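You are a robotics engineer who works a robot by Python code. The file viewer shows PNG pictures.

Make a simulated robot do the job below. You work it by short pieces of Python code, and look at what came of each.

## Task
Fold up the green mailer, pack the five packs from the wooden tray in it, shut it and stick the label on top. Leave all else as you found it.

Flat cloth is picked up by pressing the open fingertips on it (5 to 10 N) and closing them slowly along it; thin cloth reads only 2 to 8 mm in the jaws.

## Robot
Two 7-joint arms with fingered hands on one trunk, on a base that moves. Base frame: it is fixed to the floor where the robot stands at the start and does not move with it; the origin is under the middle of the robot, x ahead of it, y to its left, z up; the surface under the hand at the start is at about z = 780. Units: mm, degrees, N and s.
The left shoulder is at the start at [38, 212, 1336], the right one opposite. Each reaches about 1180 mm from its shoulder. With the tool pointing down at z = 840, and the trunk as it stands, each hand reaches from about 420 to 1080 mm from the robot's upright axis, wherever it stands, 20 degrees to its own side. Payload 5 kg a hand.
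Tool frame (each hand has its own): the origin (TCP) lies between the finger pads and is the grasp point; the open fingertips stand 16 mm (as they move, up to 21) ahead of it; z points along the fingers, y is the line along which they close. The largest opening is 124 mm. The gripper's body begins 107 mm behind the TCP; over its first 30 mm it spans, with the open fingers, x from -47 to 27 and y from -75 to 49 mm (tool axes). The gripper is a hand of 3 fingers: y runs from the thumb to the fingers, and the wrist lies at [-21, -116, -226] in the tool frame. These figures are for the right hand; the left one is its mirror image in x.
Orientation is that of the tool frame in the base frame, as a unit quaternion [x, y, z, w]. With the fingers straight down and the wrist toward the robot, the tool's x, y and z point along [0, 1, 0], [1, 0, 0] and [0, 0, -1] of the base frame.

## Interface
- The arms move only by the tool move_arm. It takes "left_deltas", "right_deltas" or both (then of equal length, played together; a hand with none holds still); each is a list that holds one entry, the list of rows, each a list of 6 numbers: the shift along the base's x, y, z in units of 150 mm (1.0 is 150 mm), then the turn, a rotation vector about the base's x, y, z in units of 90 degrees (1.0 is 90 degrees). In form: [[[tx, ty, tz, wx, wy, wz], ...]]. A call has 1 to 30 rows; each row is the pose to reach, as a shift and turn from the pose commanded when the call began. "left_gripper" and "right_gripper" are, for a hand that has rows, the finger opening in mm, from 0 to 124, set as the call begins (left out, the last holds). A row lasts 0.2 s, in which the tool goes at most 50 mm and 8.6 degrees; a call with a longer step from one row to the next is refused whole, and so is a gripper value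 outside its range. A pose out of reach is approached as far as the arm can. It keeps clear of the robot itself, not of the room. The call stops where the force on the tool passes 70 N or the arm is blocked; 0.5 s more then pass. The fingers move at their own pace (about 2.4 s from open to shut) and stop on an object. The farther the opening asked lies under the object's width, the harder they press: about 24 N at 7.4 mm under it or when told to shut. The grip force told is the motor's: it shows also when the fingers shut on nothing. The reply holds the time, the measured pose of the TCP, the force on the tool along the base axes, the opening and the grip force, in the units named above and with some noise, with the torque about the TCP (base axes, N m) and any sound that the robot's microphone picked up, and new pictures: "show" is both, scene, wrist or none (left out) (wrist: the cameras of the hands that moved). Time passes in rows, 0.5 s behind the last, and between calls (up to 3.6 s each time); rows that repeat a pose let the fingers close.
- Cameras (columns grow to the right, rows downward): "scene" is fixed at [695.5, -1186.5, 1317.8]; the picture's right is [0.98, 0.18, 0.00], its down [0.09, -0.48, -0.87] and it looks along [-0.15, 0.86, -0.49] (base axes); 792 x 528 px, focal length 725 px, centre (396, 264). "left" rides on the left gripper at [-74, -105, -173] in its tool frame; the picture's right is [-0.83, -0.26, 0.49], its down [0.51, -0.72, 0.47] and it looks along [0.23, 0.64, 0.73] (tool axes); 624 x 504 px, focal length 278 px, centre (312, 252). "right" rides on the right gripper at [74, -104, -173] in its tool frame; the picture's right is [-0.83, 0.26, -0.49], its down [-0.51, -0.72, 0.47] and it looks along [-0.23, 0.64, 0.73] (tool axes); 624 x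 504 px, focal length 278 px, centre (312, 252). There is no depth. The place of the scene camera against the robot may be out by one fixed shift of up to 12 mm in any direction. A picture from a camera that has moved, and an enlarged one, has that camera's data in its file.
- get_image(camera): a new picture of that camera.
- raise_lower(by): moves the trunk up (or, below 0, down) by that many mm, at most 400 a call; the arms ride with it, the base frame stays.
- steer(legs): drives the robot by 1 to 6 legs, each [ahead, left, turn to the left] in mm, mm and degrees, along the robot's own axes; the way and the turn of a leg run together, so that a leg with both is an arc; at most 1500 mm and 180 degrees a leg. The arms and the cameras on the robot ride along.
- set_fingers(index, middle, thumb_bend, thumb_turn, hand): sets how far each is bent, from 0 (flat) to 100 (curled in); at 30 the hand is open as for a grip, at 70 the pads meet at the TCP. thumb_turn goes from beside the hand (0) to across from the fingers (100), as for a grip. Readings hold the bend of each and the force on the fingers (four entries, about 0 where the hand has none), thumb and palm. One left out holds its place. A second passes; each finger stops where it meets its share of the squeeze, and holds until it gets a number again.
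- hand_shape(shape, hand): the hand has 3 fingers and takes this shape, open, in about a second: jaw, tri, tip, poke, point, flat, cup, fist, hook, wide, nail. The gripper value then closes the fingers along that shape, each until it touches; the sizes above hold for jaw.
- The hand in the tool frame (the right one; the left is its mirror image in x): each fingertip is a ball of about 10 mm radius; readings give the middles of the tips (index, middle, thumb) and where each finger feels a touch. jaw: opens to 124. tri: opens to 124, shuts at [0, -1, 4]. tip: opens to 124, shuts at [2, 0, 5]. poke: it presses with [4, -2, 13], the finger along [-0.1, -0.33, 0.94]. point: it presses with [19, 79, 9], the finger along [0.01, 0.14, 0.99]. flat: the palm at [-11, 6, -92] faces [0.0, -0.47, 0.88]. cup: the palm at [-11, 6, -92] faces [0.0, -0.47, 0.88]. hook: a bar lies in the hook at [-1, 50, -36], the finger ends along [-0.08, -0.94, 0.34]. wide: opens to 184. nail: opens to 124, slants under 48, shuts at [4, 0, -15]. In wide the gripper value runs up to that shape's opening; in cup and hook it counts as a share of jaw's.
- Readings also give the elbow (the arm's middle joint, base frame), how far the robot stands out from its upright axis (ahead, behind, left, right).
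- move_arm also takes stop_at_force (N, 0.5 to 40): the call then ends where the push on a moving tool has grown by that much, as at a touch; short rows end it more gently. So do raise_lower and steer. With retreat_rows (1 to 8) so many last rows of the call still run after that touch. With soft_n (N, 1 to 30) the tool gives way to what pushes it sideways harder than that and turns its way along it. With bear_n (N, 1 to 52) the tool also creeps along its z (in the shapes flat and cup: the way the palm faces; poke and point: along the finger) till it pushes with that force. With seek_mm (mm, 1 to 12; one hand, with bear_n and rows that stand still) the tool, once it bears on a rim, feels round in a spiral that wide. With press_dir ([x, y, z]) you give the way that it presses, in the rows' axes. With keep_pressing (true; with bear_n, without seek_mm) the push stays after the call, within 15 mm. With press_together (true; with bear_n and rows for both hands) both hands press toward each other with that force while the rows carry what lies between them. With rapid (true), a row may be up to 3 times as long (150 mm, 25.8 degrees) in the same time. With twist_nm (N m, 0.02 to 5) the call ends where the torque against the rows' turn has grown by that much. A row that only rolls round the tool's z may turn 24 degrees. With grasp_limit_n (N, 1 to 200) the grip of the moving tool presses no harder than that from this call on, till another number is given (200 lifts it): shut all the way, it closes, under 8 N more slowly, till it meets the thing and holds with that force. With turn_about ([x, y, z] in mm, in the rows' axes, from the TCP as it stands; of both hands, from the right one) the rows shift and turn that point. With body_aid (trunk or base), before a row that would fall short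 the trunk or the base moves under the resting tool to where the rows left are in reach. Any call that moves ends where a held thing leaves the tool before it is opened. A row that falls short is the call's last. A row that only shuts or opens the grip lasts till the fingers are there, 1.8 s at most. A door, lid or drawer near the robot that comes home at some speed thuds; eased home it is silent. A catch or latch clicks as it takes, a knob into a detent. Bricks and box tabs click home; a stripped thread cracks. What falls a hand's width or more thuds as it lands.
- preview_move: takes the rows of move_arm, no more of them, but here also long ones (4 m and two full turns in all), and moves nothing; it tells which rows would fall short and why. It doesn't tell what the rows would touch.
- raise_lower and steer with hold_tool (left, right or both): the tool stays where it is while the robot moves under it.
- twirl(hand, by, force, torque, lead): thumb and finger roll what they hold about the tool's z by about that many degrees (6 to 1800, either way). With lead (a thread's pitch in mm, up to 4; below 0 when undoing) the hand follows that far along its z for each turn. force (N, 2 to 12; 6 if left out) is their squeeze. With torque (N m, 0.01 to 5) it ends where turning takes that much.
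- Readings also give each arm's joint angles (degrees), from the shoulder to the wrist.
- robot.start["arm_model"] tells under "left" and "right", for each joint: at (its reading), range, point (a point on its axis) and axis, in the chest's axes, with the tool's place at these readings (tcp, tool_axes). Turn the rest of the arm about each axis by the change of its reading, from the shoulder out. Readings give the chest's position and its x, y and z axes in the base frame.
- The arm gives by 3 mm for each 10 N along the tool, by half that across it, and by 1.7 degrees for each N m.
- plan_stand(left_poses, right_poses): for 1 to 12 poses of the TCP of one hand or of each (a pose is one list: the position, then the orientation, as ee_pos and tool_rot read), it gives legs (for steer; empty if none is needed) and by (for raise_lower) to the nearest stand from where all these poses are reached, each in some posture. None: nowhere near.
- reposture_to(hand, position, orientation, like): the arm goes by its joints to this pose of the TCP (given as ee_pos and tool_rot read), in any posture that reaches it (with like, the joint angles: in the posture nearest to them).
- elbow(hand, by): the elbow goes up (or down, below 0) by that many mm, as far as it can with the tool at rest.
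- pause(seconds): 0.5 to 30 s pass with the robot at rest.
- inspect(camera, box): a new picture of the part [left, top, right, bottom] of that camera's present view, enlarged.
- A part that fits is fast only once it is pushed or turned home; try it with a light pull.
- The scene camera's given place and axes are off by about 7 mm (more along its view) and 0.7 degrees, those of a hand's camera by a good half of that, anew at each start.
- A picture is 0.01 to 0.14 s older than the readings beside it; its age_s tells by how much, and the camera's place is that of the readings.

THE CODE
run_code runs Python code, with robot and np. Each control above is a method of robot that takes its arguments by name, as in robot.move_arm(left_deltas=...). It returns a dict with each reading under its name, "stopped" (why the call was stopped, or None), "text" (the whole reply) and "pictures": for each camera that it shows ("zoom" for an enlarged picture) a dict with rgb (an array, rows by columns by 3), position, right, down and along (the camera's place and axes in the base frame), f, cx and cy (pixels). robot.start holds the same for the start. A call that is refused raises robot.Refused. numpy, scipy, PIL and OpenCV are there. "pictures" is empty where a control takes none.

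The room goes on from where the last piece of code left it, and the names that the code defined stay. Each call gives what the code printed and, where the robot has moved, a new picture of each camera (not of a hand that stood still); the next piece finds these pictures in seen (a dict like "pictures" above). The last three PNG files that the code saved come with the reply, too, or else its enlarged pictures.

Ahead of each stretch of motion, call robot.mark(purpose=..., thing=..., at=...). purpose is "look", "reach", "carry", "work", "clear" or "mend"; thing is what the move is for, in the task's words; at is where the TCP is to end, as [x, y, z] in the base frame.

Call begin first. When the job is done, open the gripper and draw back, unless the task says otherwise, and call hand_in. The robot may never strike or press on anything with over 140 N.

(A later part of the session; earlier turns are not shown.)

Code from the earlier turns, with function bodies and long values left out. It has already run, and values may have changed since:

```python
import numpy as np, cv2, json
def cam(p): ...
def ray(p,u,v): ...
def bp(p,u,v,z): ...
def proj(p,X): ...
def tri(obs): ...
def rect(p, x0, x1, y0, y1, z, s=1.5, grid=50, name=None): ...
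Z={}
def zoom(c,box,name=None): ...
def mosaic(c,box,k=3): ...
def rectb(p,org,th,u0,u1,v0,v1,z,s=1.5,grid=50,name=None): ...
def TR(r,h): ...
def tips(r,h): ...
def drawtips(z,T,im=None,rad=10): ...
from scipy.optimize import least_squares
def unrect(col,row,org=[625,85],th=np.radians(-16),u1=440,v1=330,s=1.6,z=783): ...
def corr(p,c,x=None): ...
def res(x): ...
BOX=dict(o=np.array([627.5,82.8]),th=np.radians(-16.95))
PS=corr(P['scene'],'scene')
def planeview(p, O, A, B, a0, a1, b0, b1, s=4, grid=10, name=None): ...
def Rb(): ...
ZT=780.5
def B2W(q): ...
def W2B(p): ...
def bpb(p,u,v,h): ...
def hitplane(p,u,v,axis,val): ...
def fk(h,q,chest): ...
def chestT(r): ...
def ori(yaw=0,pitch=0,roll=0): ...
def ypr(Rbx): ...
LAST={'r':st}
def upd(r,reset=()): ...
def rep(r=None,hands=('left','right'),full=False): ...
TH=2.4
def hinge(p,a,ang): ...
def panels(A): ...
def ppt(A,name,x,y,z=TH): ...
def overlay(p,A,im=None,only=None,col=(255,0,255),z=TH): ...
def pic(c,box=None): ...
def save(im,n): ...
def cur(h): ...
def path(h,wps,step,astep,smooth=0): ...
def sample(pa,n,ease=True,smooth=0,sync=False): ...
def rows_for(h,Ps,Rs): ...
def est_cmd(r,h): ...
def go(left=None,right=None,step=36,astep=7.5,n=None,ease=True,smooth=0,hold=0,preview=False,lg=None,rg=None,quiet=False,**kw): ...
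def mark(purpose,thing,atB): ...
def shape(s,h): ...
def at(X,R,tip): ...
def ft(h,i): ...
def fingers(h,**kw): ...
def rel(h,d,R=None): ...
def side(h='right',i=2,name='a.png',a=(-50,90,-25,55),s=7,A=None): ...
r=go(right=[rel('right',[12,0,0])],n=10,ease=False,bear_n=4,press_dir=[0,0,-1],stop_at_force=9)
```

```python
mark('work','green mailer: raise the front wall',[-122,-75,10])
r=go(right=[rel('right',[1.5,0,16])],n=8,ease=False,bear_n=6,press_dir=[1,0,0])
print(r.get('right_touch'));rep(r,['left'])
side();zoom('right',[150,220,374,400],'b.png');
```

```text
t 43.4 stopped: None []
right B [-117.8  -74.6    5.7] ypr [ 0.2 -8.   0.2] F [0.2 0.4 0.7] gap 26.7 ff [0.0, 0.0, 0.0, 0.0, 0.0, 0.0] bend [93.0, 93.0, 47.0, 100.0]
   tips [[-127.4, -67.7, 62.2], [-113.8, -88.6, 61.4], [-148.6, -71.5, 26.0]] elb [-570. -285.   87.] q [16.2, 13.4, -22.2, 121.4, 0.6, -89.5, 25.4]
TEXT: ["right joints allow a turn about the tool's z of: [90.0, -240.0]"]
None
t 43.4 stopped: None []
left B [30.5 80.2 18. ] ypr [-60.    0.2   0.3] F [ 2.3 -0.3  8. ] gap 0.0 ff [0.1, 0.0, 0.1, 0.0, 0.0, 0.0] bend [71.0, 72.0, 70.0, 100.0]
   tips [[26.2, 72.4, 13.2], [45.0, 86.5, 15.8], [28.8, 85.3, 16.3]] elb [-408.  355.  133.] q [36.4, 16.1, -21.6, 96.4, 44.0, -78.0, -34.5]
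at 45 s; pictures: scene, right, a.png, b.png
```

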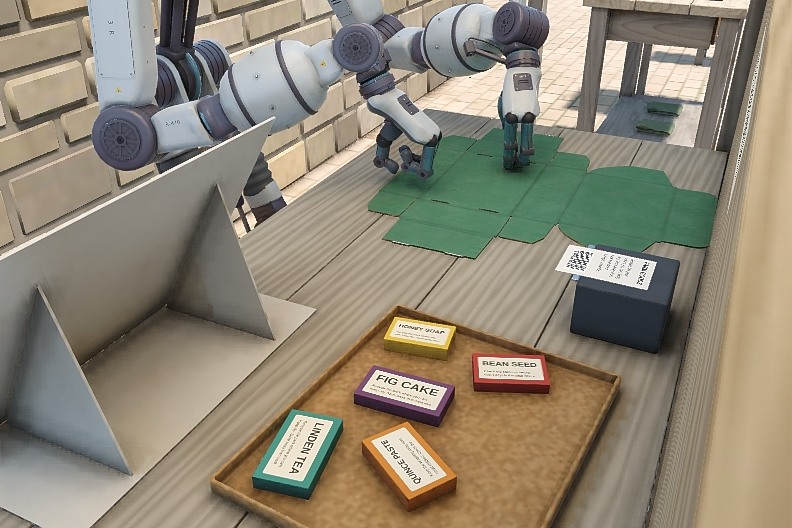

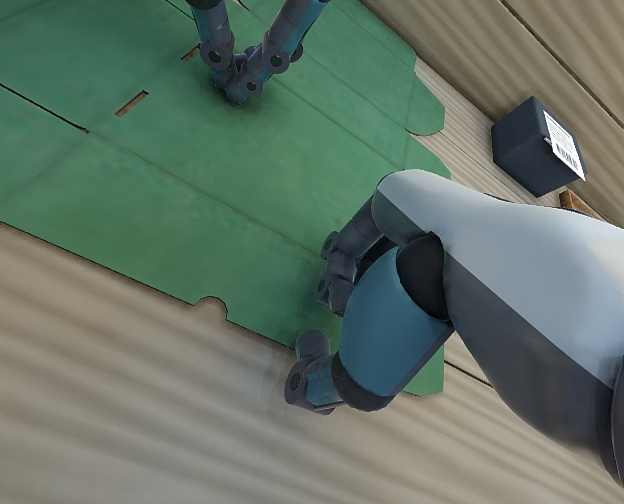

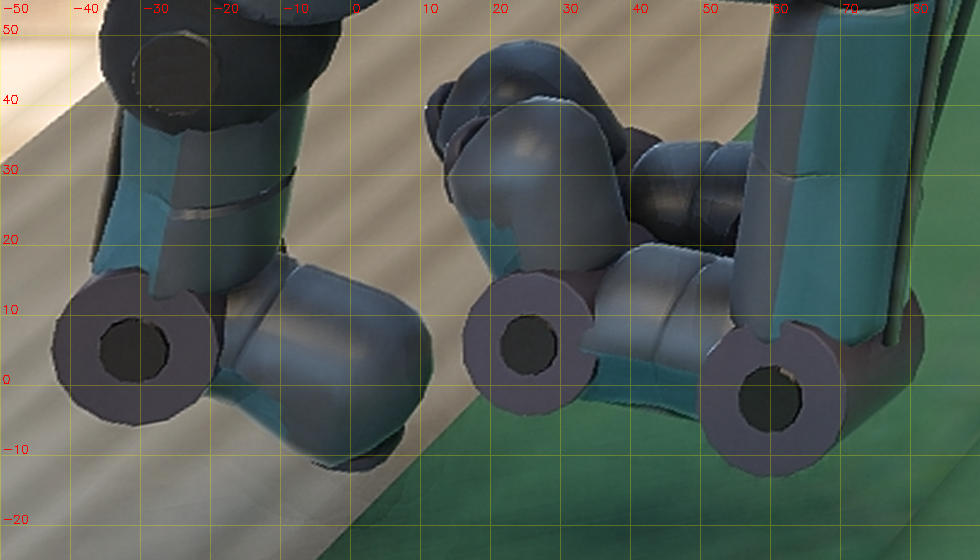

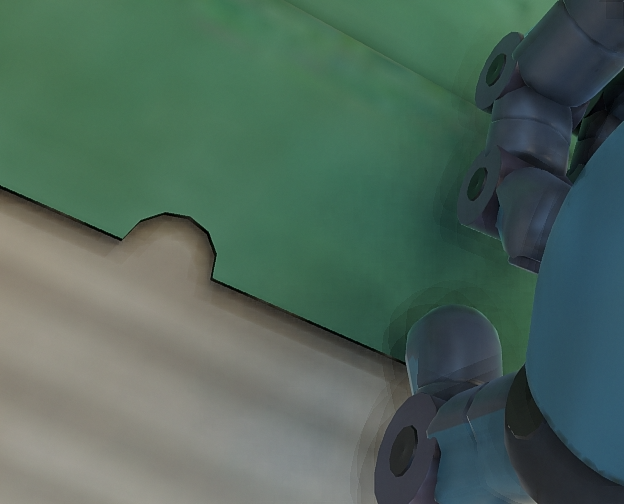

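```python
from scipy.ndimage import map_coordinates
def green(p):
    a=cv2.GaussianBlur(p['rgb'],(0,0),0.8).astype(float)+3
    return (a[...,1]-np.maximum(a[...,0],a[...,2]*1.02))/a[...,1]
def setbox(x): BOX['o']=np.array(x[:2],float);BOX['th']=np.radians(x[2])
def getbox(): return np.r_[BOX['o'],np.degrees(BOX['th'])]
def edgepts(A,only=None,ds=6):
    out=[]
    for n,(M,poly) in panels(A).items():
        if n.startswith('slot') or (only and n not in only): continue
        P_=np.array(poly,float);c=P_.mean(0)
        for i in range(len(P_)):
            a,b=P_[i],P_[(i+1)%len(P_)];L=np.linalg.norm(b-a)
            if L<12: continue
            t=(b-a)/L;nn=np.array([t[1],-t[0]]);nn*=np.sign(nn@((a+b)/2-c))
            for s in np.arange(4,L-3,ds): out.append((n,a+t*s,t,nn))
    return out
def fit(pics,A,free=(),pose=True,only=None,win=(8,4,2.5),z=TH,verbose=True):
    A=dict(A);E=edgepts(A,only);G=[green(p) for p in pics]
    names=[e[0] for e in E];XY=np.array([e[1] for e in E]);TT=np.array([e[2] for e in E]);NN=np.array([e[3] for e in E])
    def W(A,XY):
        pn=panels(A);Ms=np.array([pn[n][0] for n in names]);H=np.c_[XY,np.full(len(XY),z),np.ones(len(XY))]
        return B2W(np.einsum('nij,nj->ni',Ms,H)[:,:3])
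    def apply(x):
        k=0
        if pose:setbox(x[:3]);k=3
        for f,v in zip(free,x[k:]):A[f]=v
    x=np.r_[getbox() if pose else [],[A.get(f,0) for f in free]];x00=x.copy()
    for w in win:
        apply(x);X=W(A,XY);Xt=W(A,XY+TT);Xn=W(A,XY+NN);obs=[]
        for p,g in zip(pics,G):
            o,R,f,cx,cy=cam(p);dep=(X-o)@R[2];uv=proj(p,X);t=proj(p,Xt)-uv;t/=np.linalg.norm(t,axis=1)[:,None]+1e-9
            n=np.c_[t[:,1],-t[:,0]];n*=np.sign(np.sum(n*(proj(p,Xn)-uv),1))[:,None]
            sc=f/np.maximum(dep,1);s=np.linspace(-w,w,61);Q=uv[:,None]+n[:,None]*(s[None]*sc[:,None])[...,None]
            val=map_coordinates(g,[Q[...,1]-.5,Q[...,0]-.5],order=1,cval=np.nan)
            ok=(dep>30)&~np.isnan(val).any(1)
            idx=[];tg=[]
            for i in np.where(ok)[0]:
                m=val[i]>0.09
                k=np.where(m[:-1]&~m[1:])[0]
                if len(k)==1 and m[:k[0]].all() and k[0]>2 and val[i][:k[0]].max()>0.15: idx.append(i);tg.append(Q[i,k[0]]*.5+Q[i,k[0]+1]*.5)
            if idx: obs.append((p,np.array(idx),np.array(tg),n[idx],sc[idx]))
        def res(x):
            apply(x);X=W(A,XY)
            return np.concatenate([np.sum((proj(p,X[i])-tg)*n,1)/sc for p,i,tg,n,sc in obs]+[(x-x00)*0.01])
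        so=least_squares(res,x,loss='cauchy',f_scale=w/5);x=so.x
    apply(x)
    if verbose: print('box',np.round(getbox(),2),{f:round(A[f],1) for f in free},'n',[len(o[1]) for o in obs],'med',np.round(np.median(abs(so.fun)),2))
    return A
def views(sb=[350,110,730,290]): return [pic('scene',sb),pic('left'),pic('right')]
def show3(V,A,name='a.png',**k):
    a=overlay(V[0],A,**k);b=np.hstack([overlay(v,A,**k) for v in V[1:]])
    save(a,name);save(b,'b.png')
B00=getbox().copy()
# guess: turned 3.5 deg about the left fingertip
piv=B2W([26,72,0])[:2];d=np.radians(3.7);Rd=np.array([[np.cos(d),-np.sin(d)],[np.sin(d),np.cos(d)]])
setbox(np.r_[piv+Rd@(BOX['o']-piv),B00[2]+3.7])
V=views();A=fit(V,{},free=['F']);show3(V,A)
zoom('scene',[350,150,482,238],'c.png');
```

```text
box [636.24  81.08 -14.04] {'F': np.float64(2.2)} n [286, 120, 78] med 0.5
at 51 s; pictures: a.png, b.png, c.png
```

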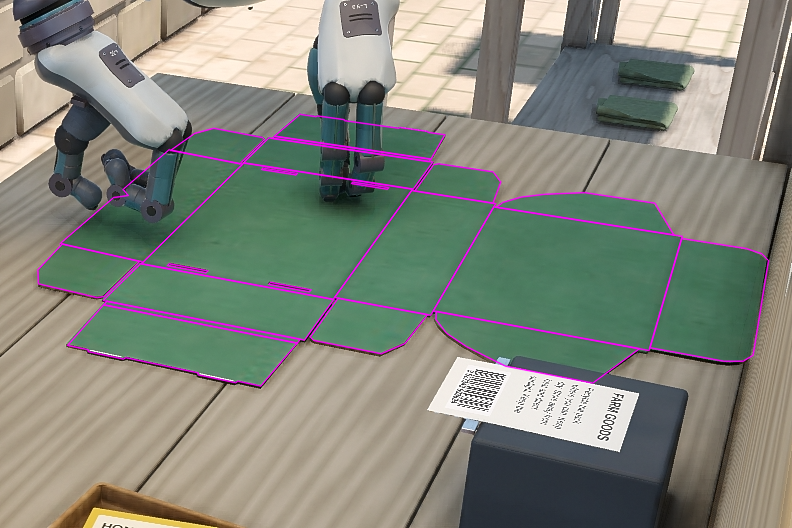

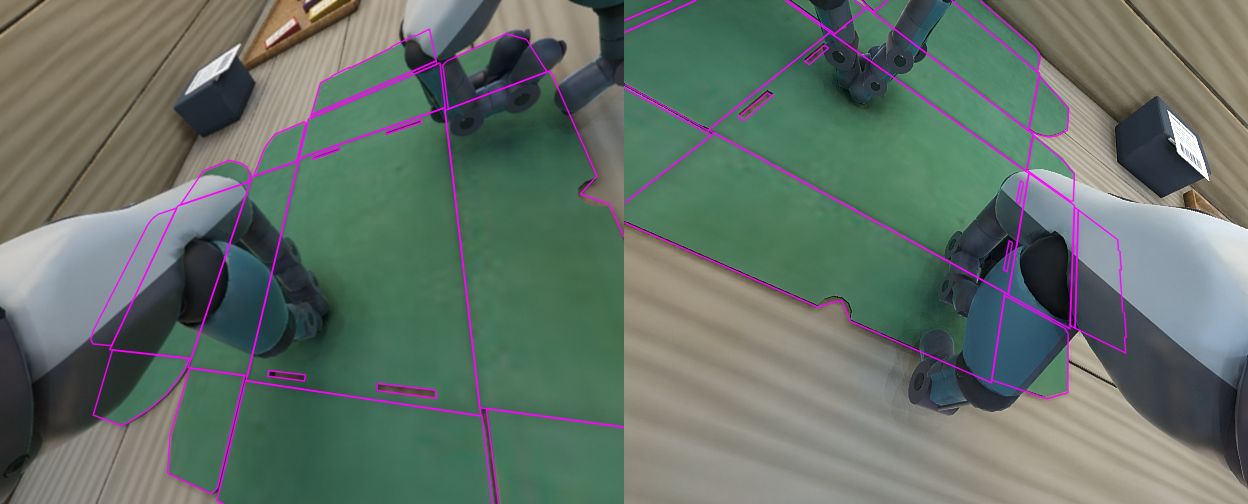

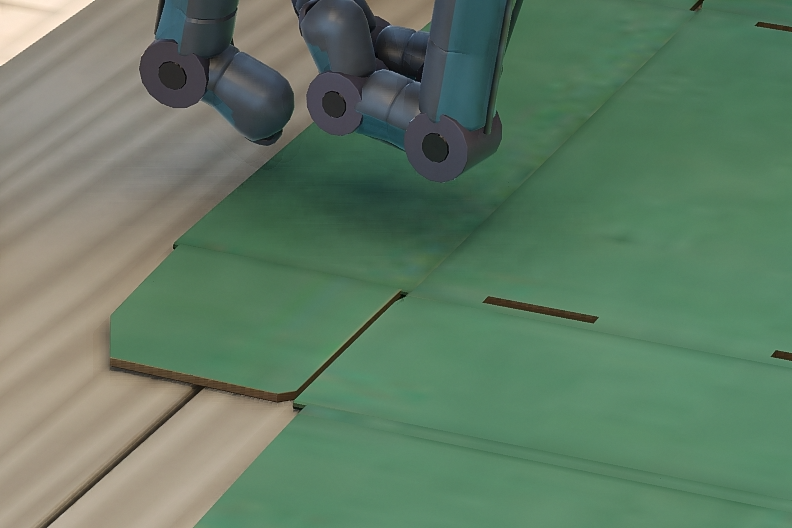

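```python
rep()
mark('mend','green mailer: get the nail under the front wall',[-135,-72,-3])
t=ft('right',2)
r=go(right=[at([-174,-70,22],ori(0,-2),t),at([-175,-70,12.5],ori(0,3),t)],step=10,astep=4,smooth=.3)
r=go(right=[rel('right',[10,0,0])],n=8,ease=False,bear_n=3,press_dir=[0,0,-1],stop_at_force=9)
print(r.get('right_touch'));rep(r,['left'])
side();zoom('right',[150,220,374,400],'b.png');
```

```text
t 43.4 stopped: None []
left B [25.6 78.1 18. ] ypr [-62.9   0.2   0.3] F [ 2.3 -0.5  8. ] gap 0.0 ff [0.1, 0.0, 0.1, 0.0, 0.0, 0.0] bend [71.0, 72.0, 70.0, 100.0]
   tips [[20.9, 70.5, 13.2], [40.4, 83.6, 15.8], [24.2, 83.3, 16.3]] elb [-399.  375.  133.] q [36.4, 16.1, -21.6, 96.4, 44.0, -78.0, -34.5]
right B [-130.3  -69.     5.7] ypr [-2.7 -8.   0.2] F [0.2 0.4 0.7] gap 26.7 ff [0.0, 0.0, 0.0, 0.0, 0.0, 0.0] bend [93.0, 93.0, 47.0, 100.0]
   tips [[-139.6, -61.6, 62.2], [-127.0, -83.1, 61.4], [-160.9, -64.4, 26.0]] elb [-592. -256.   87.] q [16.2, 13.4, -22.2, 121.4, 0.6, -89.5, 25.4]
t 52.4 stopped: None []
right B [-141.8  -72.8   -0.5] ypr [-0.2  3.  -0.1] F [ 0.2  0.3 -1. ] gap 26.7 ff [0.0, 0.1, 0.0, 0.0, 0.1, 0.0] bend [93.0, 93.0, 47.0, 100.0]
   tips [[-162.0, -65.5, 53.1], [-148.5, -86.4, 55.1], [-175.9, -69.4, 13.6]] elb [-649. -282.   91.] q [9.1, 16.7, -23.2, 124.9, -4.6, -75.2, 26.2]
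TEXT: ["right joints allow a turn about the tool's z of: [30.0, -280.0]"]
t 55.1 stopped: stopped in row 8 (right hand): the force on the tool changed by as much as was asked; the commanded pose now lies on the row's line, as far along as the tool got []
right B [-134.9  -72.1   -4.6] ypr [-0.   2.6 -0.2] F [-3.3 -0.5  2.8] gap 27.0 ff [0.1, 0.0, 0.0, 0.0, 7.7, 0.0] bend [93.0, 93.0, 46.0, 100.0]
   tips [[-154.8, -64.8, 49.1], [-141.2, -85.7, 51.0], [-169.4, -69.3, 9.6]] elb [-645. -278.   93.] q [9.9, 16.4, -23.1, 123.7, -4.1, -75.0, 26.0]
TEXT: ["right joints allow a turn about the tool's z of: [40.0, -270.0]", "stopped in row 8 (right hand): the force on the tool changed by as much as was asked; the commanded pose now lies on the row's line, as far along as the tool got"]
[None, None, [2.7, -28.0, -7.2]]
t 55.1 stopped: stopped in row 8 (right hand): the force on the tool changed by as much as was asked; the commanded pose now lies on the row's line, as far along as the tool got []
left B [25.3 77.9 17.9] ypr [-63.    0.1   0.2] F [0.3 1.7 9.3] gap 0.0 ff [0.0, 0.0, 0.1, 0.0, 0.0, 0.1] bend [71.0, 72.0, 70.0, 100.0]
   tips [[19.3, 70.1, 12.7], [40.1, 83.4, 15.7], [23.9, 83.1, 16.2]] elb [-399.  373.  133.] q [36.5, 16.1, -21.6, 96.2, 44.1, -78.0, -34.6]
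at 57 s; pictures: scene, right, a.png, b.png
```

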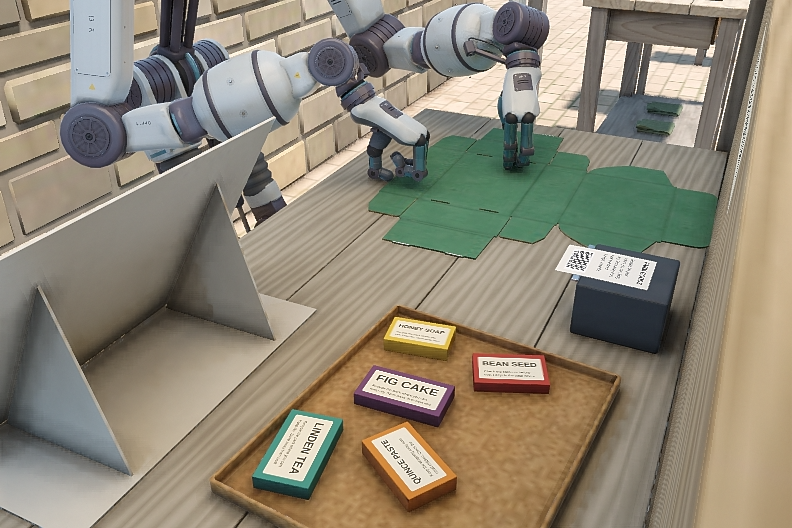

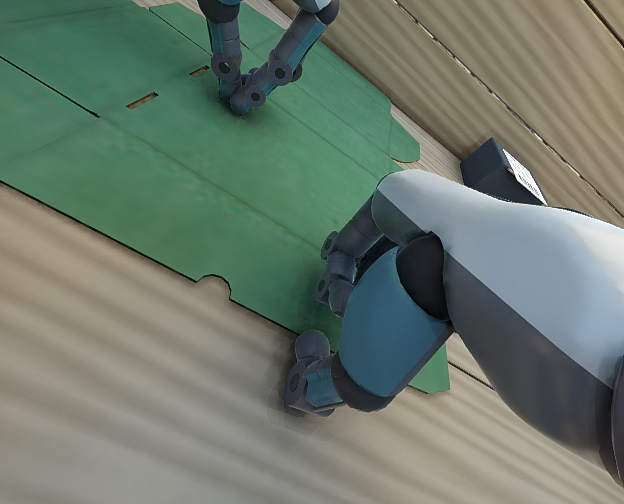

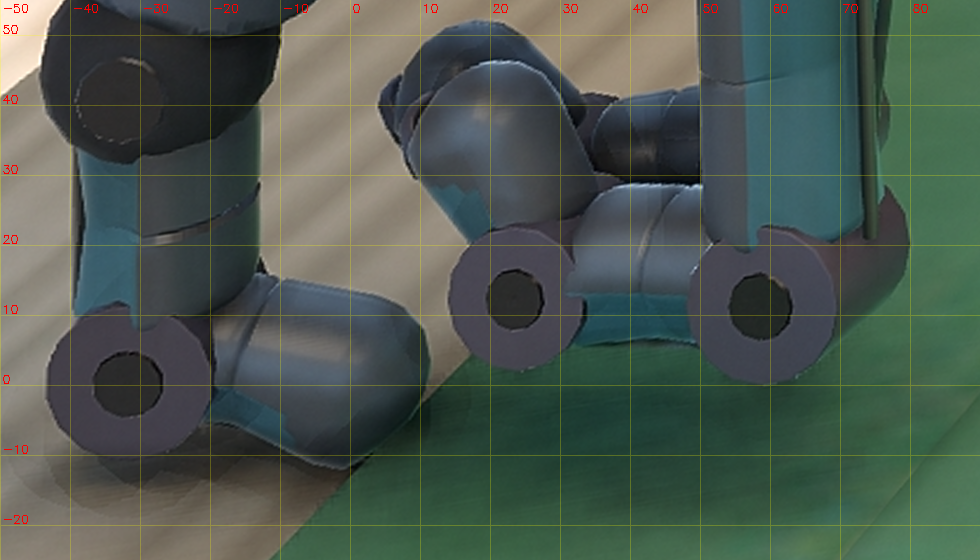

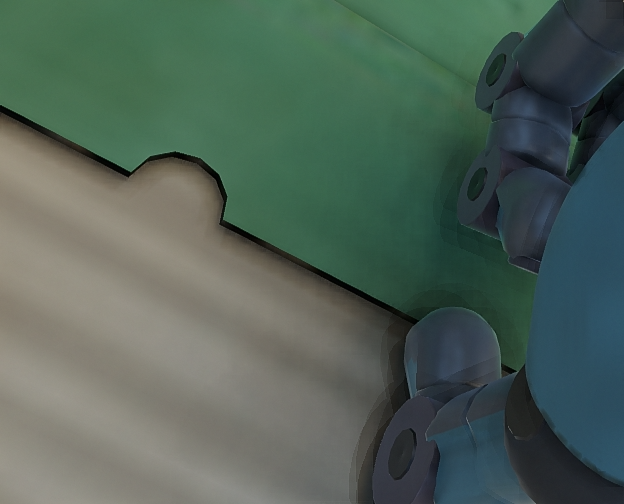

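```python
mark('work','green mailer: raise the front wall',[-128,-72,35])
notch=ft('right',2)+[0,7.5,7]
p,R=cur('right');n0=p+R@notch;print(n0)
Rr=-84-n0[0]
wp=[at([-84-Rr*np.cos(f),n0[1],n0[2]+Rr*np.sin(f)],ori(0,3+13*f/np.radians(25)),notch) for f in np.radians(np.linspace(3,25,8))]
r=go(right=wp,n=12,bear_n=7,press_dir=[1,0,0])
print(r.get('right_touch'));rep(r,['left'])
side();
```

```text
[-161.04631495  -69.26271091    2.11302703]
t 60.8 stopped: None []
right B [-127.5  -72.1   33.2] ypr [-0.  15.7  0.3] F [-6.2 -0.8 -2. ] gap 29.0 ff [0.0, 0.0, 0.1, 0.1, 10.5, 0.0] bend [93.0, 93.0, 44.0, 100.0]
   tips [[-159.0, -65.2, 81.1], [-146.2, -86.2, 85.8], [-165.6, -68.6, 38.0]] elb [-681. -282.   96.] q [5.2, 17.2, -22.8, 128.0, -11.8, -63.2, 28.5]
TEXT: ["right joints allow a turn about the tool's z of: [20.0, -300.0]"]
[None, None, [-0.1, -28.8, -4.8]]
t 60.8 stopped: None []
left B [26.4 77.6 20.3] ypr [-63.    0.3   0.2] F [ 1.  -0.7  9.3] gap 0.0 ff [0.1, 0.0, 0.0, 0.0, 0.0, 0.0] bend [71.0, 72.0, 70.0, 100.0]
   tips [[20.4, 69.9, 15.1], [41.2, 83.2, 18.1], [25.0, 82.9, 18.6]] elb [-397.  375.  134.] q [36.5, 16.2, -21.6, 96.4, 44.1, -78.2, -34.5]
at 62 s; pictures: scene, right, a.png
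```

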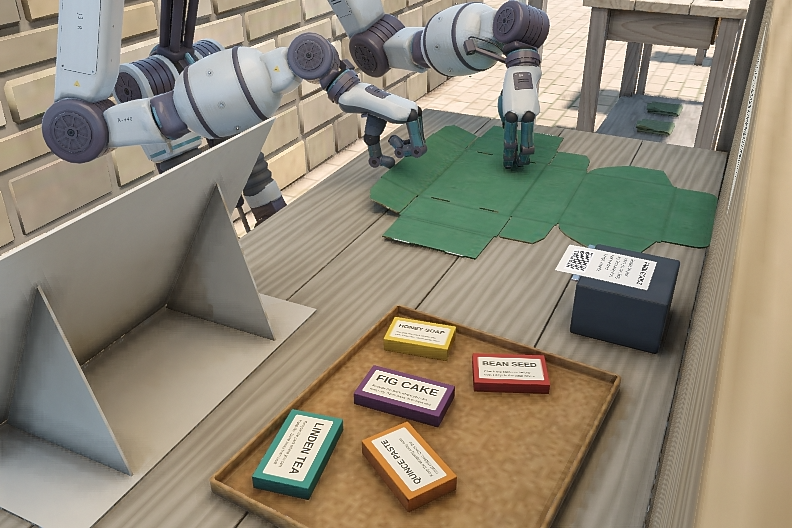

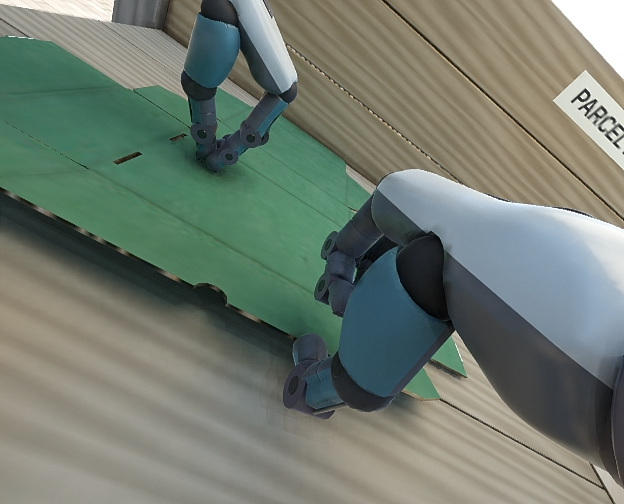

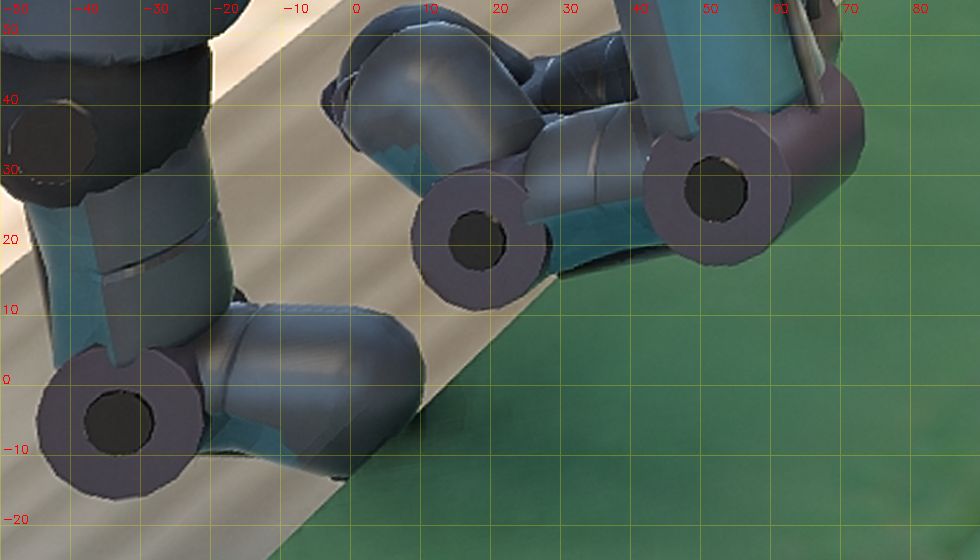

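```python
mark('work','green mailer: hold its floor down',[26,78,18])
r=go(left=[rel('left',[0,0,0])],n=3,bear_n=20,keep_pressing=True);rep(r,['right'])
mark('work','green mailer: raise the front wall',[-60,-72,85])
notch=np.array([3.3,-27.5,-7.5])
p,R=cur('right');n0=p+R@notch;print(n0)
Rr=np.hypot(-84-n0[0],n0[2]-1.2);f0=np.degrees(np.arctan2(n0[2]-1.2,-84-n0[0]));print(Rr,f0)
wp=[at([-84-Rr*np.cos(f),n0[1],1.2+Rr*np.sin(f)],ori(0,16),notch) for f in np.radians(np.linspace(f0+4,70,10))]
r=go(right=wp,n=12,hold=2)
print(r.get('right_touch'));rep(r,['left'])
side();
```

```text
t 63.4 stopped: None []
left B [25.1 76.7 18.1] ypr [-63.    0.2  -0. ] F [ 0.3 -0.8 16.9] gap 0.0 ff [33.4, 0.1, 0.0, 0.0, 0.0, 0.1] bend [71.0, 72.0, 70.0, 100.0]
   tips [[19.1, 68.9, 12.9], [39.9, 82.2, 15.8], [23.7, 81.9, 16.4]] elb [-395.  372.  132.] q [36.4, 16.1, -21.6, 96.1, 44.3, -77.8, -34.7]
TEXT: ["left joints allow a turn about the tool's z of: [170.0, -90.0]"]
t 63.4 stopped: None []
right B [-127.8  -73.5   32.1] ypr [ 0.1 15.9  0.1] F [-2.  -0.6 -3.8] gap 28.9 ff [0.0, 0.1, 0.1, 0.0, 5.7, 0.0] bend [93.0, 93.0, 45.0, 100.0]
   tips [[-159.5, -66.6, 79.9], [-146.7, -87.5, 84.7], [-166.0, -70.6, 36.9]] elb [-681. -282.   96.] q [5.2, 17.1, -22.8, 127.9, -12.0, -62.9, 28.6]
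[-155.05033886  -68.67603924   33.33990684]
77.9815636173793 24.339809247160115
t 66.3 stopped: None []
right B [-83.1 -73.1  77.1] ypr [ 0.1 16.4 -0.4] F [-2.8  0.6 -2.9] gap 28.3 ff [0.0, 0.1, 0.0, 0.0, 3.7, 0.0] bend [93.0, 93.0, 45.0, 100.0]
   tips [[-115.1, -65.7, 124.5], [-102.4, -86.6, 129.7], [-121.3, -70.1, 81.6]] elb [-623. -275.   89.] q [12.3, 15.7, -22.4, 127.5, -9.0, -68.7, 26.0]
TEXT: ["right joints allow a turn about the tool's z of: [30.0, -290.0]"]
[None, None, [-1.9, -27.0, -3.8]]
t 66.3 stopped: None []
left B [25.1 76.6 18.1] ypr [-62.9   0.4   0.1] F [ 0.5 -0.9 18.7] gap 0.0 ff [34.5, 0.0, 0.0, 0.1, 0.0, 0.1] bend [71.0, 72.0, 70.0, 100.0]
   tips [[19.1, 68.8, 12.9], [39.9, 82.2, 15.8], [23.7, 81.8, 16.4]] elb [-395.  372.  132.] q [36.5, 16.1, -21.6, 96.0, 44.3, -77.8, -34.7]
at 66 s; pictures: scene, right, a.png
```

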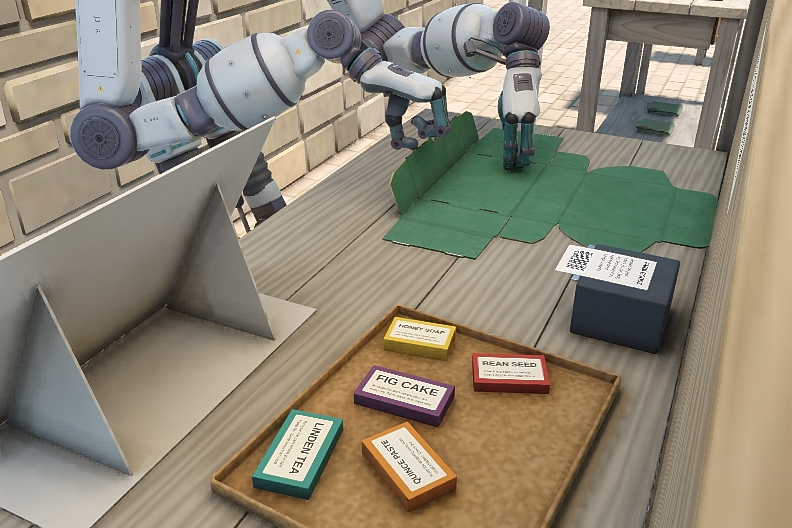

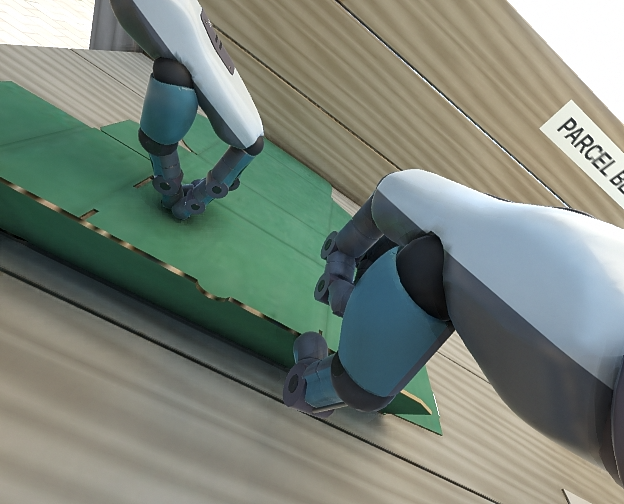

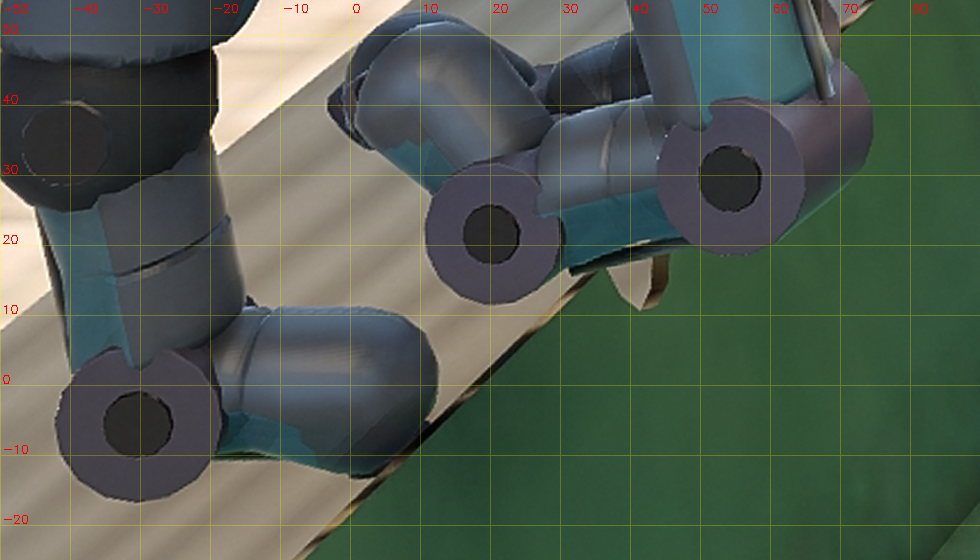

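```python
def wallF(f,r,d,v): 
    f=np.radians(f);return np.array([-84-r*np.cos(f)-d*np.sin(f),v,1.2+r*np.sin(f)-d*np.cos(f)])
t=np.array([3.3,-34,-15.7])
wp=[at(wallF(f,r_,d,-70),ori(0,pt),t) for f,r_,d,pt in((80,82,11,14),(90,75,12.5,11),(98,70,12.5,8),(108,69,12,5))]
r=go(right=wp,n=8,hold=2,smooth=.05)
A1=fit(views(),{'F':108},free=['F'],only=['base','F','FL','FR','R3','KR','T','WL','L3'])
r=go(right=[at(wallF(70,69,13,-70),ori(0,5),t)],n=4)
V=views();A=fit(V,{'F':88},free=['F'],pose=False,only=['F','FL','FR'],win=(25,10,4));show3(V,A)
```

```text
t 68.4 stopped: None []
right B [-40.2 -74.4  58.6] ypr [-0.2  5.6  0. ] F [-3.1  0.   1.3] gap 27.2 ff [0.0, 0.1, 0.0, 0.1, 3.7, 0.0] bend [93.0, 93.0, 46.0, 100.0]
   tips [[-62.8, -67.2, 111.3], [-49.4, -88.2, 113.8], [-76.1, -70.6, 70.3]] elb [-548. -261.   92.] q [21.9, 13.2, -21.4, 118.9, -0.8, -79.3, 22.7]
TEXT: ["right joints allow a turn about the tool's z of: [100.0, -240.0]"]
box [635.44  80.77 -13.99] {'F': np.float64(108.9)} n [242, 134, 143] med 0.5
t 70.2 stopped: None []
right B [-83.5 -73.1  48.9] ypr [-0.1  5.4 -0.1] F [-1.1  0.3  0.5] gap 27.2 ff [0.1, 0.1, 0.0, 0.0, 1.5, 0.0] bend [93.0, 93.0, 46.0, 100.0]
   tips [[-106.0, -65.8, 101.6], [-92.6, -86.8, 104.1], [-117.7, -70.3, 62.0]] elb [-587. -271.   90.] q [16.7, 15.0, -22.1, 123.5, -2.4, -78.9, 24.2]
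TEXT: ["right joints allow a turn about the tool's z of: [100.0, -250.0]"]
box [635.44  80.77 -13.99] {'F': np.float64(71.9)} n [54, 44, 70] med 0.88
at 70 s; pictures: scene, right, a.png, b.png
```

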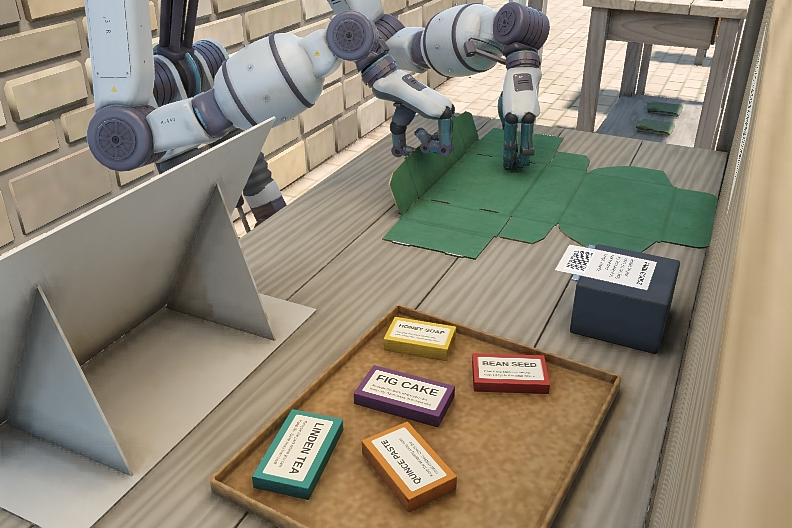

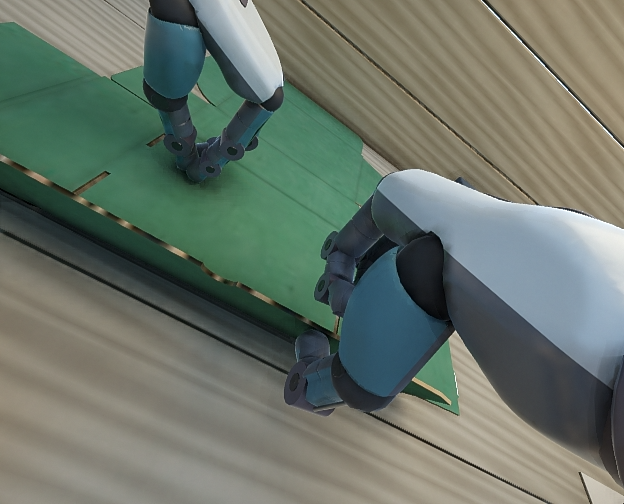

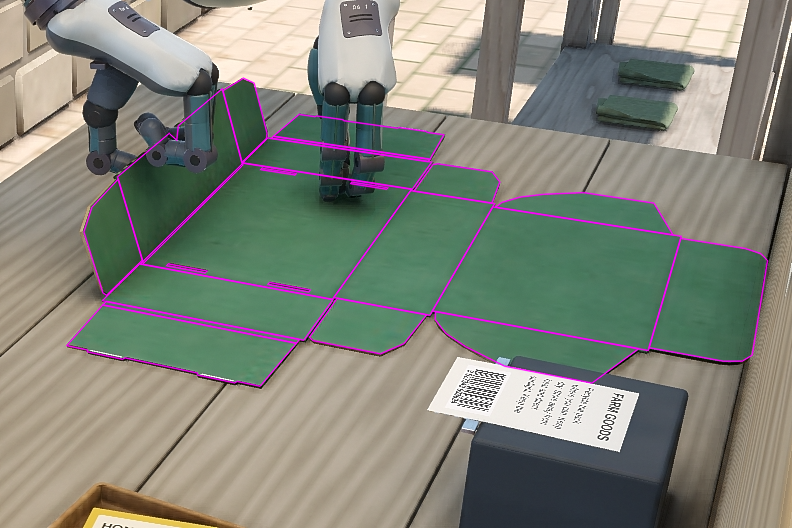

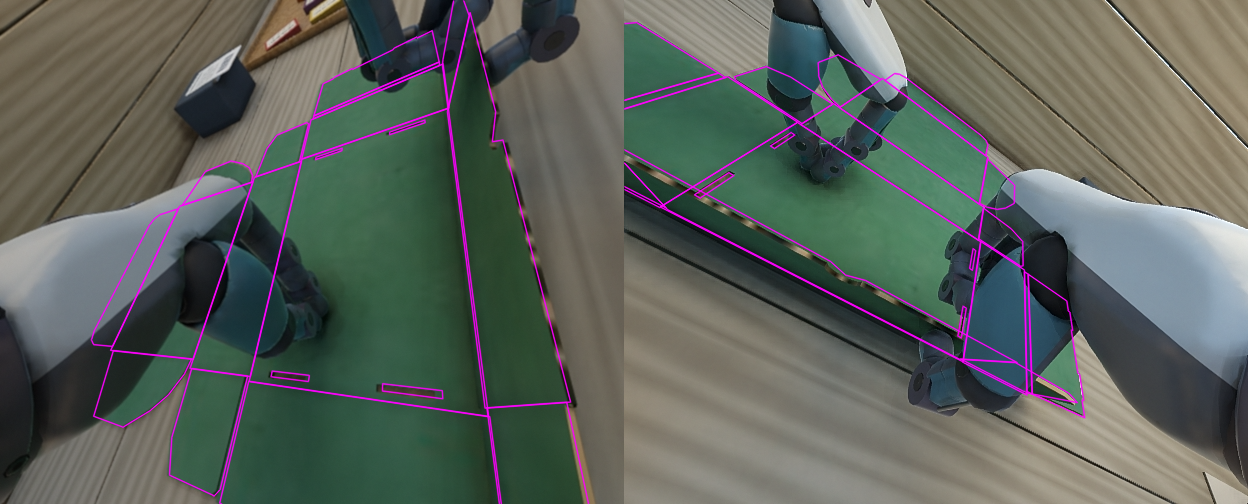

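```python
mark('work','green mailer: crease the front wall',[5,-73,22])
wp=[at(wallF(f,67,12.3,-70),ori(0,5),t) for f in range(80,159,13)]
r=go(right=wp,n=10,hold=3)
print(r.get('right_touch'))
A1=fit(views(),{'F':158},free=['F'],only=['base','F','FL','FR','R3','KR','T','WL','L3'])
wp=[at(wallF(f,67,12.5,-70),ori(0,5),t) for f in (145,130,115,100,85,72)]
r=go(right=wp,n=8)
V=views();A=fit(V,{'F':85},free=['F'],pose=False,only=['F','FL','FR'],win=(25,10,4));show3(V,A)
```

```text
t 72.9 stopped: None []
right B [  0.7 -73.7  37.5] ypr [-0.1  4.4 -0.1] F [-31.9  -1.1  27.1] gap 28.9 ff [0.1, 0.1, 0.1, 0.0, 41.2, 0.0] bend [93.0, 93.0, 41.0, 100.0]
   tips [[-20.9, -66.5, 90.6], [-7.4, -87.4, 92.9], [-38.1, -70.3, 50.1]] elb [-509. -250.   97.] q [26.0, 12.1, -21.7, 110.7, 0.4, -76.6, 22.0]
TEXT: ["right joints allow a turn about the tool's z of: [110.0, -230.0]"]
[None, None, [-1.4, -30.0, -4.9]]
box [635.49  80.96 -14.07] {'F': np.float64(155.9)} n [213, 114, 90] med 0.38
t 74.9 stopped: None []
right B [-80.1 -75.4  48.1] ypr [-0.2  5.5 -0.2] F [ 0.2 -0.   0.4] gap 26.5 ff [0.1, 0.0, 0.1, 0.0, 0.1, 0.1] bend [93.0, 93.0, 47.0, 100.0]
   tips [[-102.6, -68.0, 100.8], [-89.2, -89.0, 103.3], [-114.0, -72.2, 61.1]] elb [-585. -268.   92.] q [17.0, 14.8, -22.1, 123.1, -2.4, -78.7, 24.1]
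TEXT: ["right joints allow a turn about the tool's z of: [100.0, -250.0]"]
box [635.49  80.96 -14.07] {'F': np.float64(76.0)} n [34, 31, 62] med 0.6
at 75 s; pictures: scene, right, a.png, b.png
```

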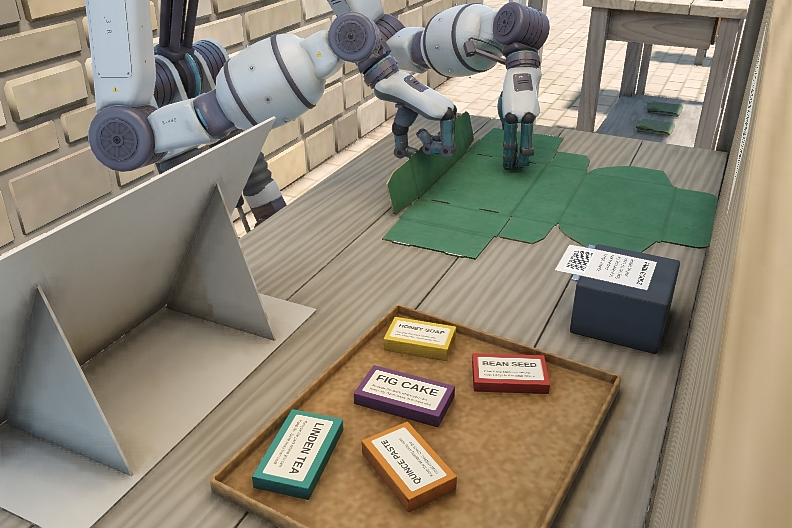

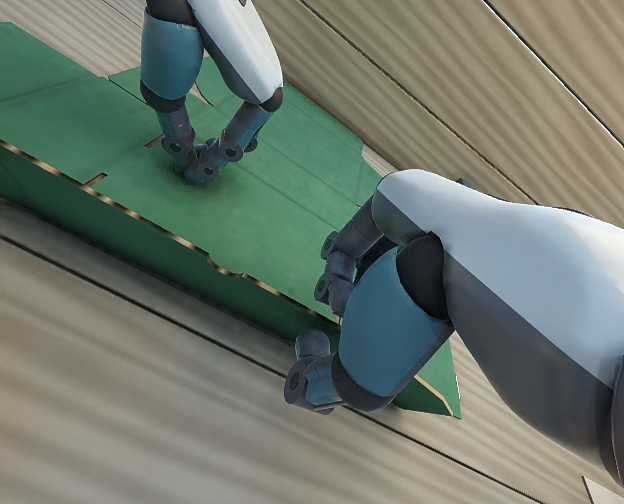

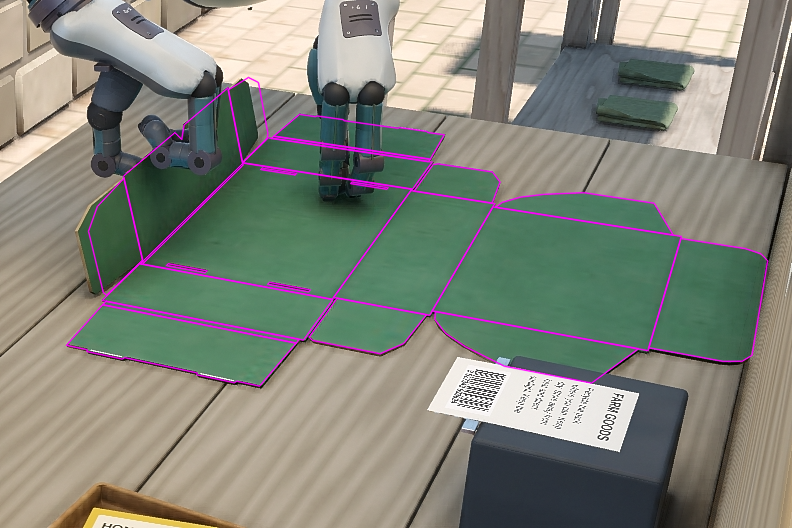

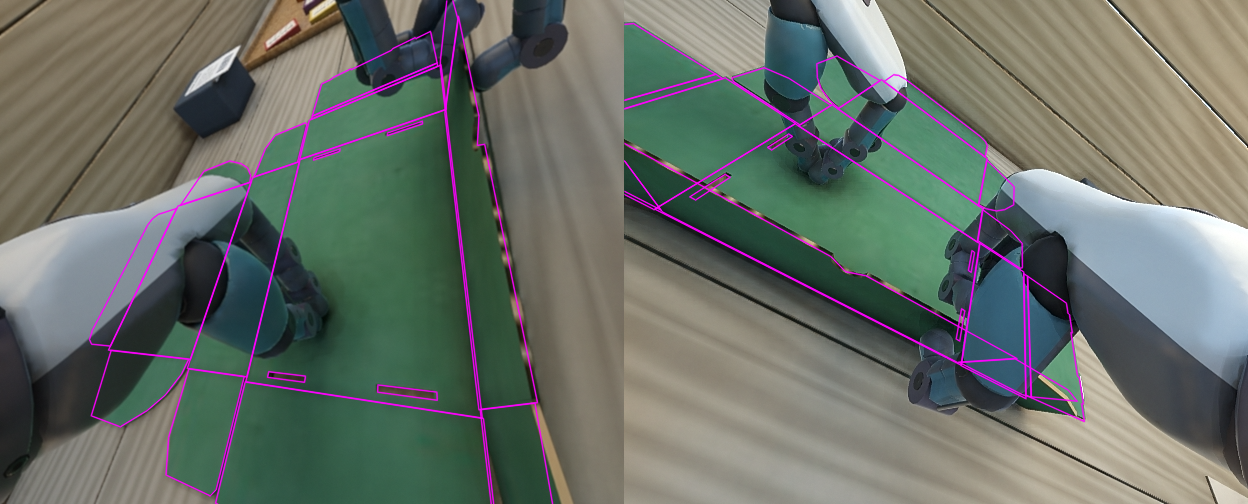

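```python
V=views();A=fit(V,{'F':76,'FL':-8,'FR':-8},free=['F','FL','FR'],win=(8,4,2.5));
z=corr(Z['s4'],'scene')
for n,uv in dict(fl=(193,415),fr=(545,503)).items(): print(n,np.round(bpb(z,*uv,0),1))
c1=bpb(z,545,503,0)
top=hitplane(z,590,305,1,c1[1]);print('top corner',np.round(top,1));hD=top[2]
for uv in((219,222),(298,58),(640,124),(190,60),(133,164),(507,244),(545,130)): print(uv,np.round(bpb(z,*uv,hD),1))
print('board edge',np.round(W2B(bp(PS,316,309,ZT+3))))
TN=np.array([3.3,-32.9,-15.7])
wp=[at([-122,-80,112],ori(8,5),TN),at([10,-200,125],ori(55,3),TN),at([120,-220,60],ori(88,3),TN),at([120,-218,13],ori(90,3),TN)]
go(right=wp,preview=True,smooth=1)
```

```text
box [635.83  80.87 -13.95] {'F': np.float64(76.7), 'FL': np.float64(-7.9), 'FR': np.float64(-8.6)} n [321, 147, 163] med 0.59
fl [ 250.3 -418.3    0. ]
fr [ 357.7 -420.8    0. ]
top corner [ 358.2 -420.8   71.5]
(219, 222) [ 249.9 -418.4   71.5]
(298, 58) [ 251.4 -302.1   71.5]
(640, 124) [ 360.5 -302.7   71.5]
(190, 60) [ 218.6 -318.2   71.5]
(133, 164) [ 217.7 -394.4   71.5]
(507, 244) [ 331.6 -395.9   71.5]
(545, 130) [ 333.1 -319.2   71.5]
board edge [ -73. -508.    3.]
15 rows: every row is in reach
right fingertips at the last pose, as now bent (base frame): [[699.0, -147.0, 833.0], [723.0, -139.0, 836.0], [701.0, -161.0, 794.0]]
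at 75 s; pictures: scene, 143_zoom.png
```

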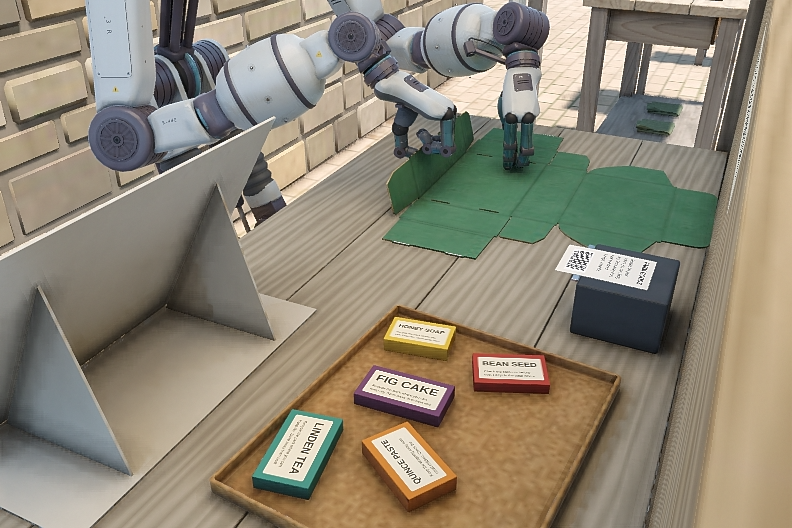

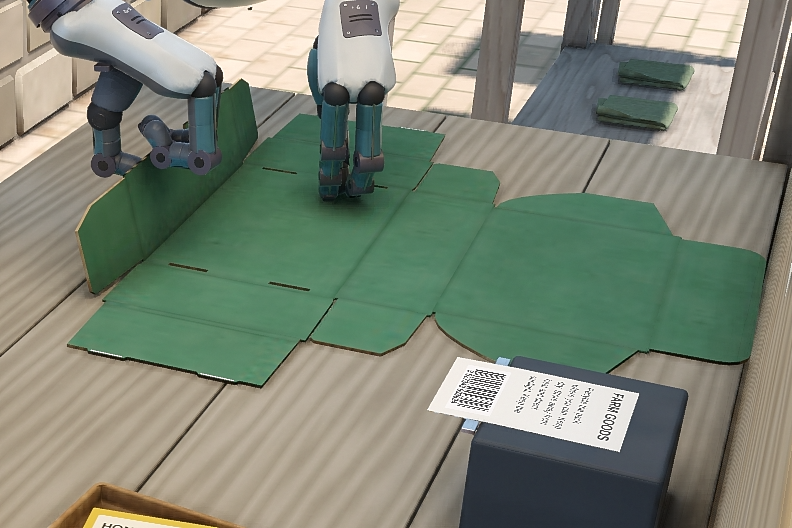

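```python
mark('reach','green mailer: back right ear',[123,-182,-3])
wp=[at([-124,-78,112],ori(5,5),TN),at([10,-200,125],ori(55,3),TN),at([120,-222,60],ori(88,3),TN),at([120,-220,14],ori(90,3),TN)]
r=go(right=wp,smooth=.6,n=18)
r=go(right=[rel('right',[0,1,-1])],n=3,bear_n=3,press_dir=[0,0,-1])
mark('work','green mailer: get under the back right ear',[123,-178,-4])
r=go(right=[rel('right',[0,12,0])],n=10,ease=False,bear_n=3,press_dir=[0,0,-1],stop_at_force=8)
print(r.get('right_touch'));rep(r,['left'])
zoom('right',[150,220,374,400],'b.png');zoom('scene',[450,170,582,258],'a.png');
```

```text
t 79.0 stopped: None []
right B [ 126.5 -187.5    0.9] ypr [89.7  3.6 -0.1] F [-0.4 -0.7 -0.3] gap 26.5 ff [0.0, 0.1, 0.0, 0.1, 0.0, 0.0] bend [93.0, 93.0, 47.0, 100.0]
   tips [[119.2, -208.3, 54.3], [140.1, -194.9, 56.4], [123.3, -220.9, 15.0]] elb [-292. -339.  252.] q [60.3, 21.9, -29.8, 54.1, 75.8, -85.7, -86.1]
TEXT: ["right joints allow a turn about the tool's z of: [270.0, -60.0]"]
t 80.0 stopped: None []
right B [ 126.9 -186.    -1.1] ypr [89.7  3.5 -0.4] F [-0.8 -0.2  0.1] gap 26.5 ff [0.0, 0.0, 0.1, 0.0, 0.0, 0.0] bend [93.0, 93.0, 47.0, 100.0]
   tips [[119.3, -206.6, 52.3], [140.3, -193.3, 54.5], [123.6, -219.4, 13.1]] elb [-293. -341.  250.] q [60.1, 21.7, -29.8, 53.8, 75.6, -85.4, -86.4]
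TEXT: ["right joints allow a turn about the tool's z of: [260.0, -60.0]"]
t 82.3 stopped: None []
right B [ 127.1 -177.    -3.3] ypr [89.7  3.3 -0.3] F [-0.4 -6.1  3.8] gap 26.9 ff [0.1, 0.0, 0.0, 0.1, 8.3, 0.0] bend [93.0, 93.0, 46.0, 100.0]
   tips [[119.6, -197.5, 50.2], [140.6, -184.1, 52.3], [123.7, -212.1, 11.2]] elb [-293. -332.  250.] q [60.1, 21.2, -30.1, 54.0, 75.1, -84.9, -85.8]
TEXT: ["right joints allow a turn about the tool's z of: [260.0, -60.0]"]
[None, None, [0.5, -29.1, -4.3]]
t 82.3 stopped: None []
left B [25.5 77.7 18.4] ypr [-63.1   0.4   0.2] F [-1.2  1.  19.1] gap 0.0 ff [0.0, 0.0, 0.0, 0.0, 0.0, 0.0] bend [71.0, 72.0, 70.0, 100.0]
   tips [[19.0, 70.1, 14.8], [40.3, 83.2, 16.2], [24.1, 82.9, 16.7]] elb [-396.  374.  133.] q [36.5, 16.2, -21.7, 96.0, 44.3, -77.8, -34.7]
at 82 s; pictures: scene, right, b.png, a.png
```

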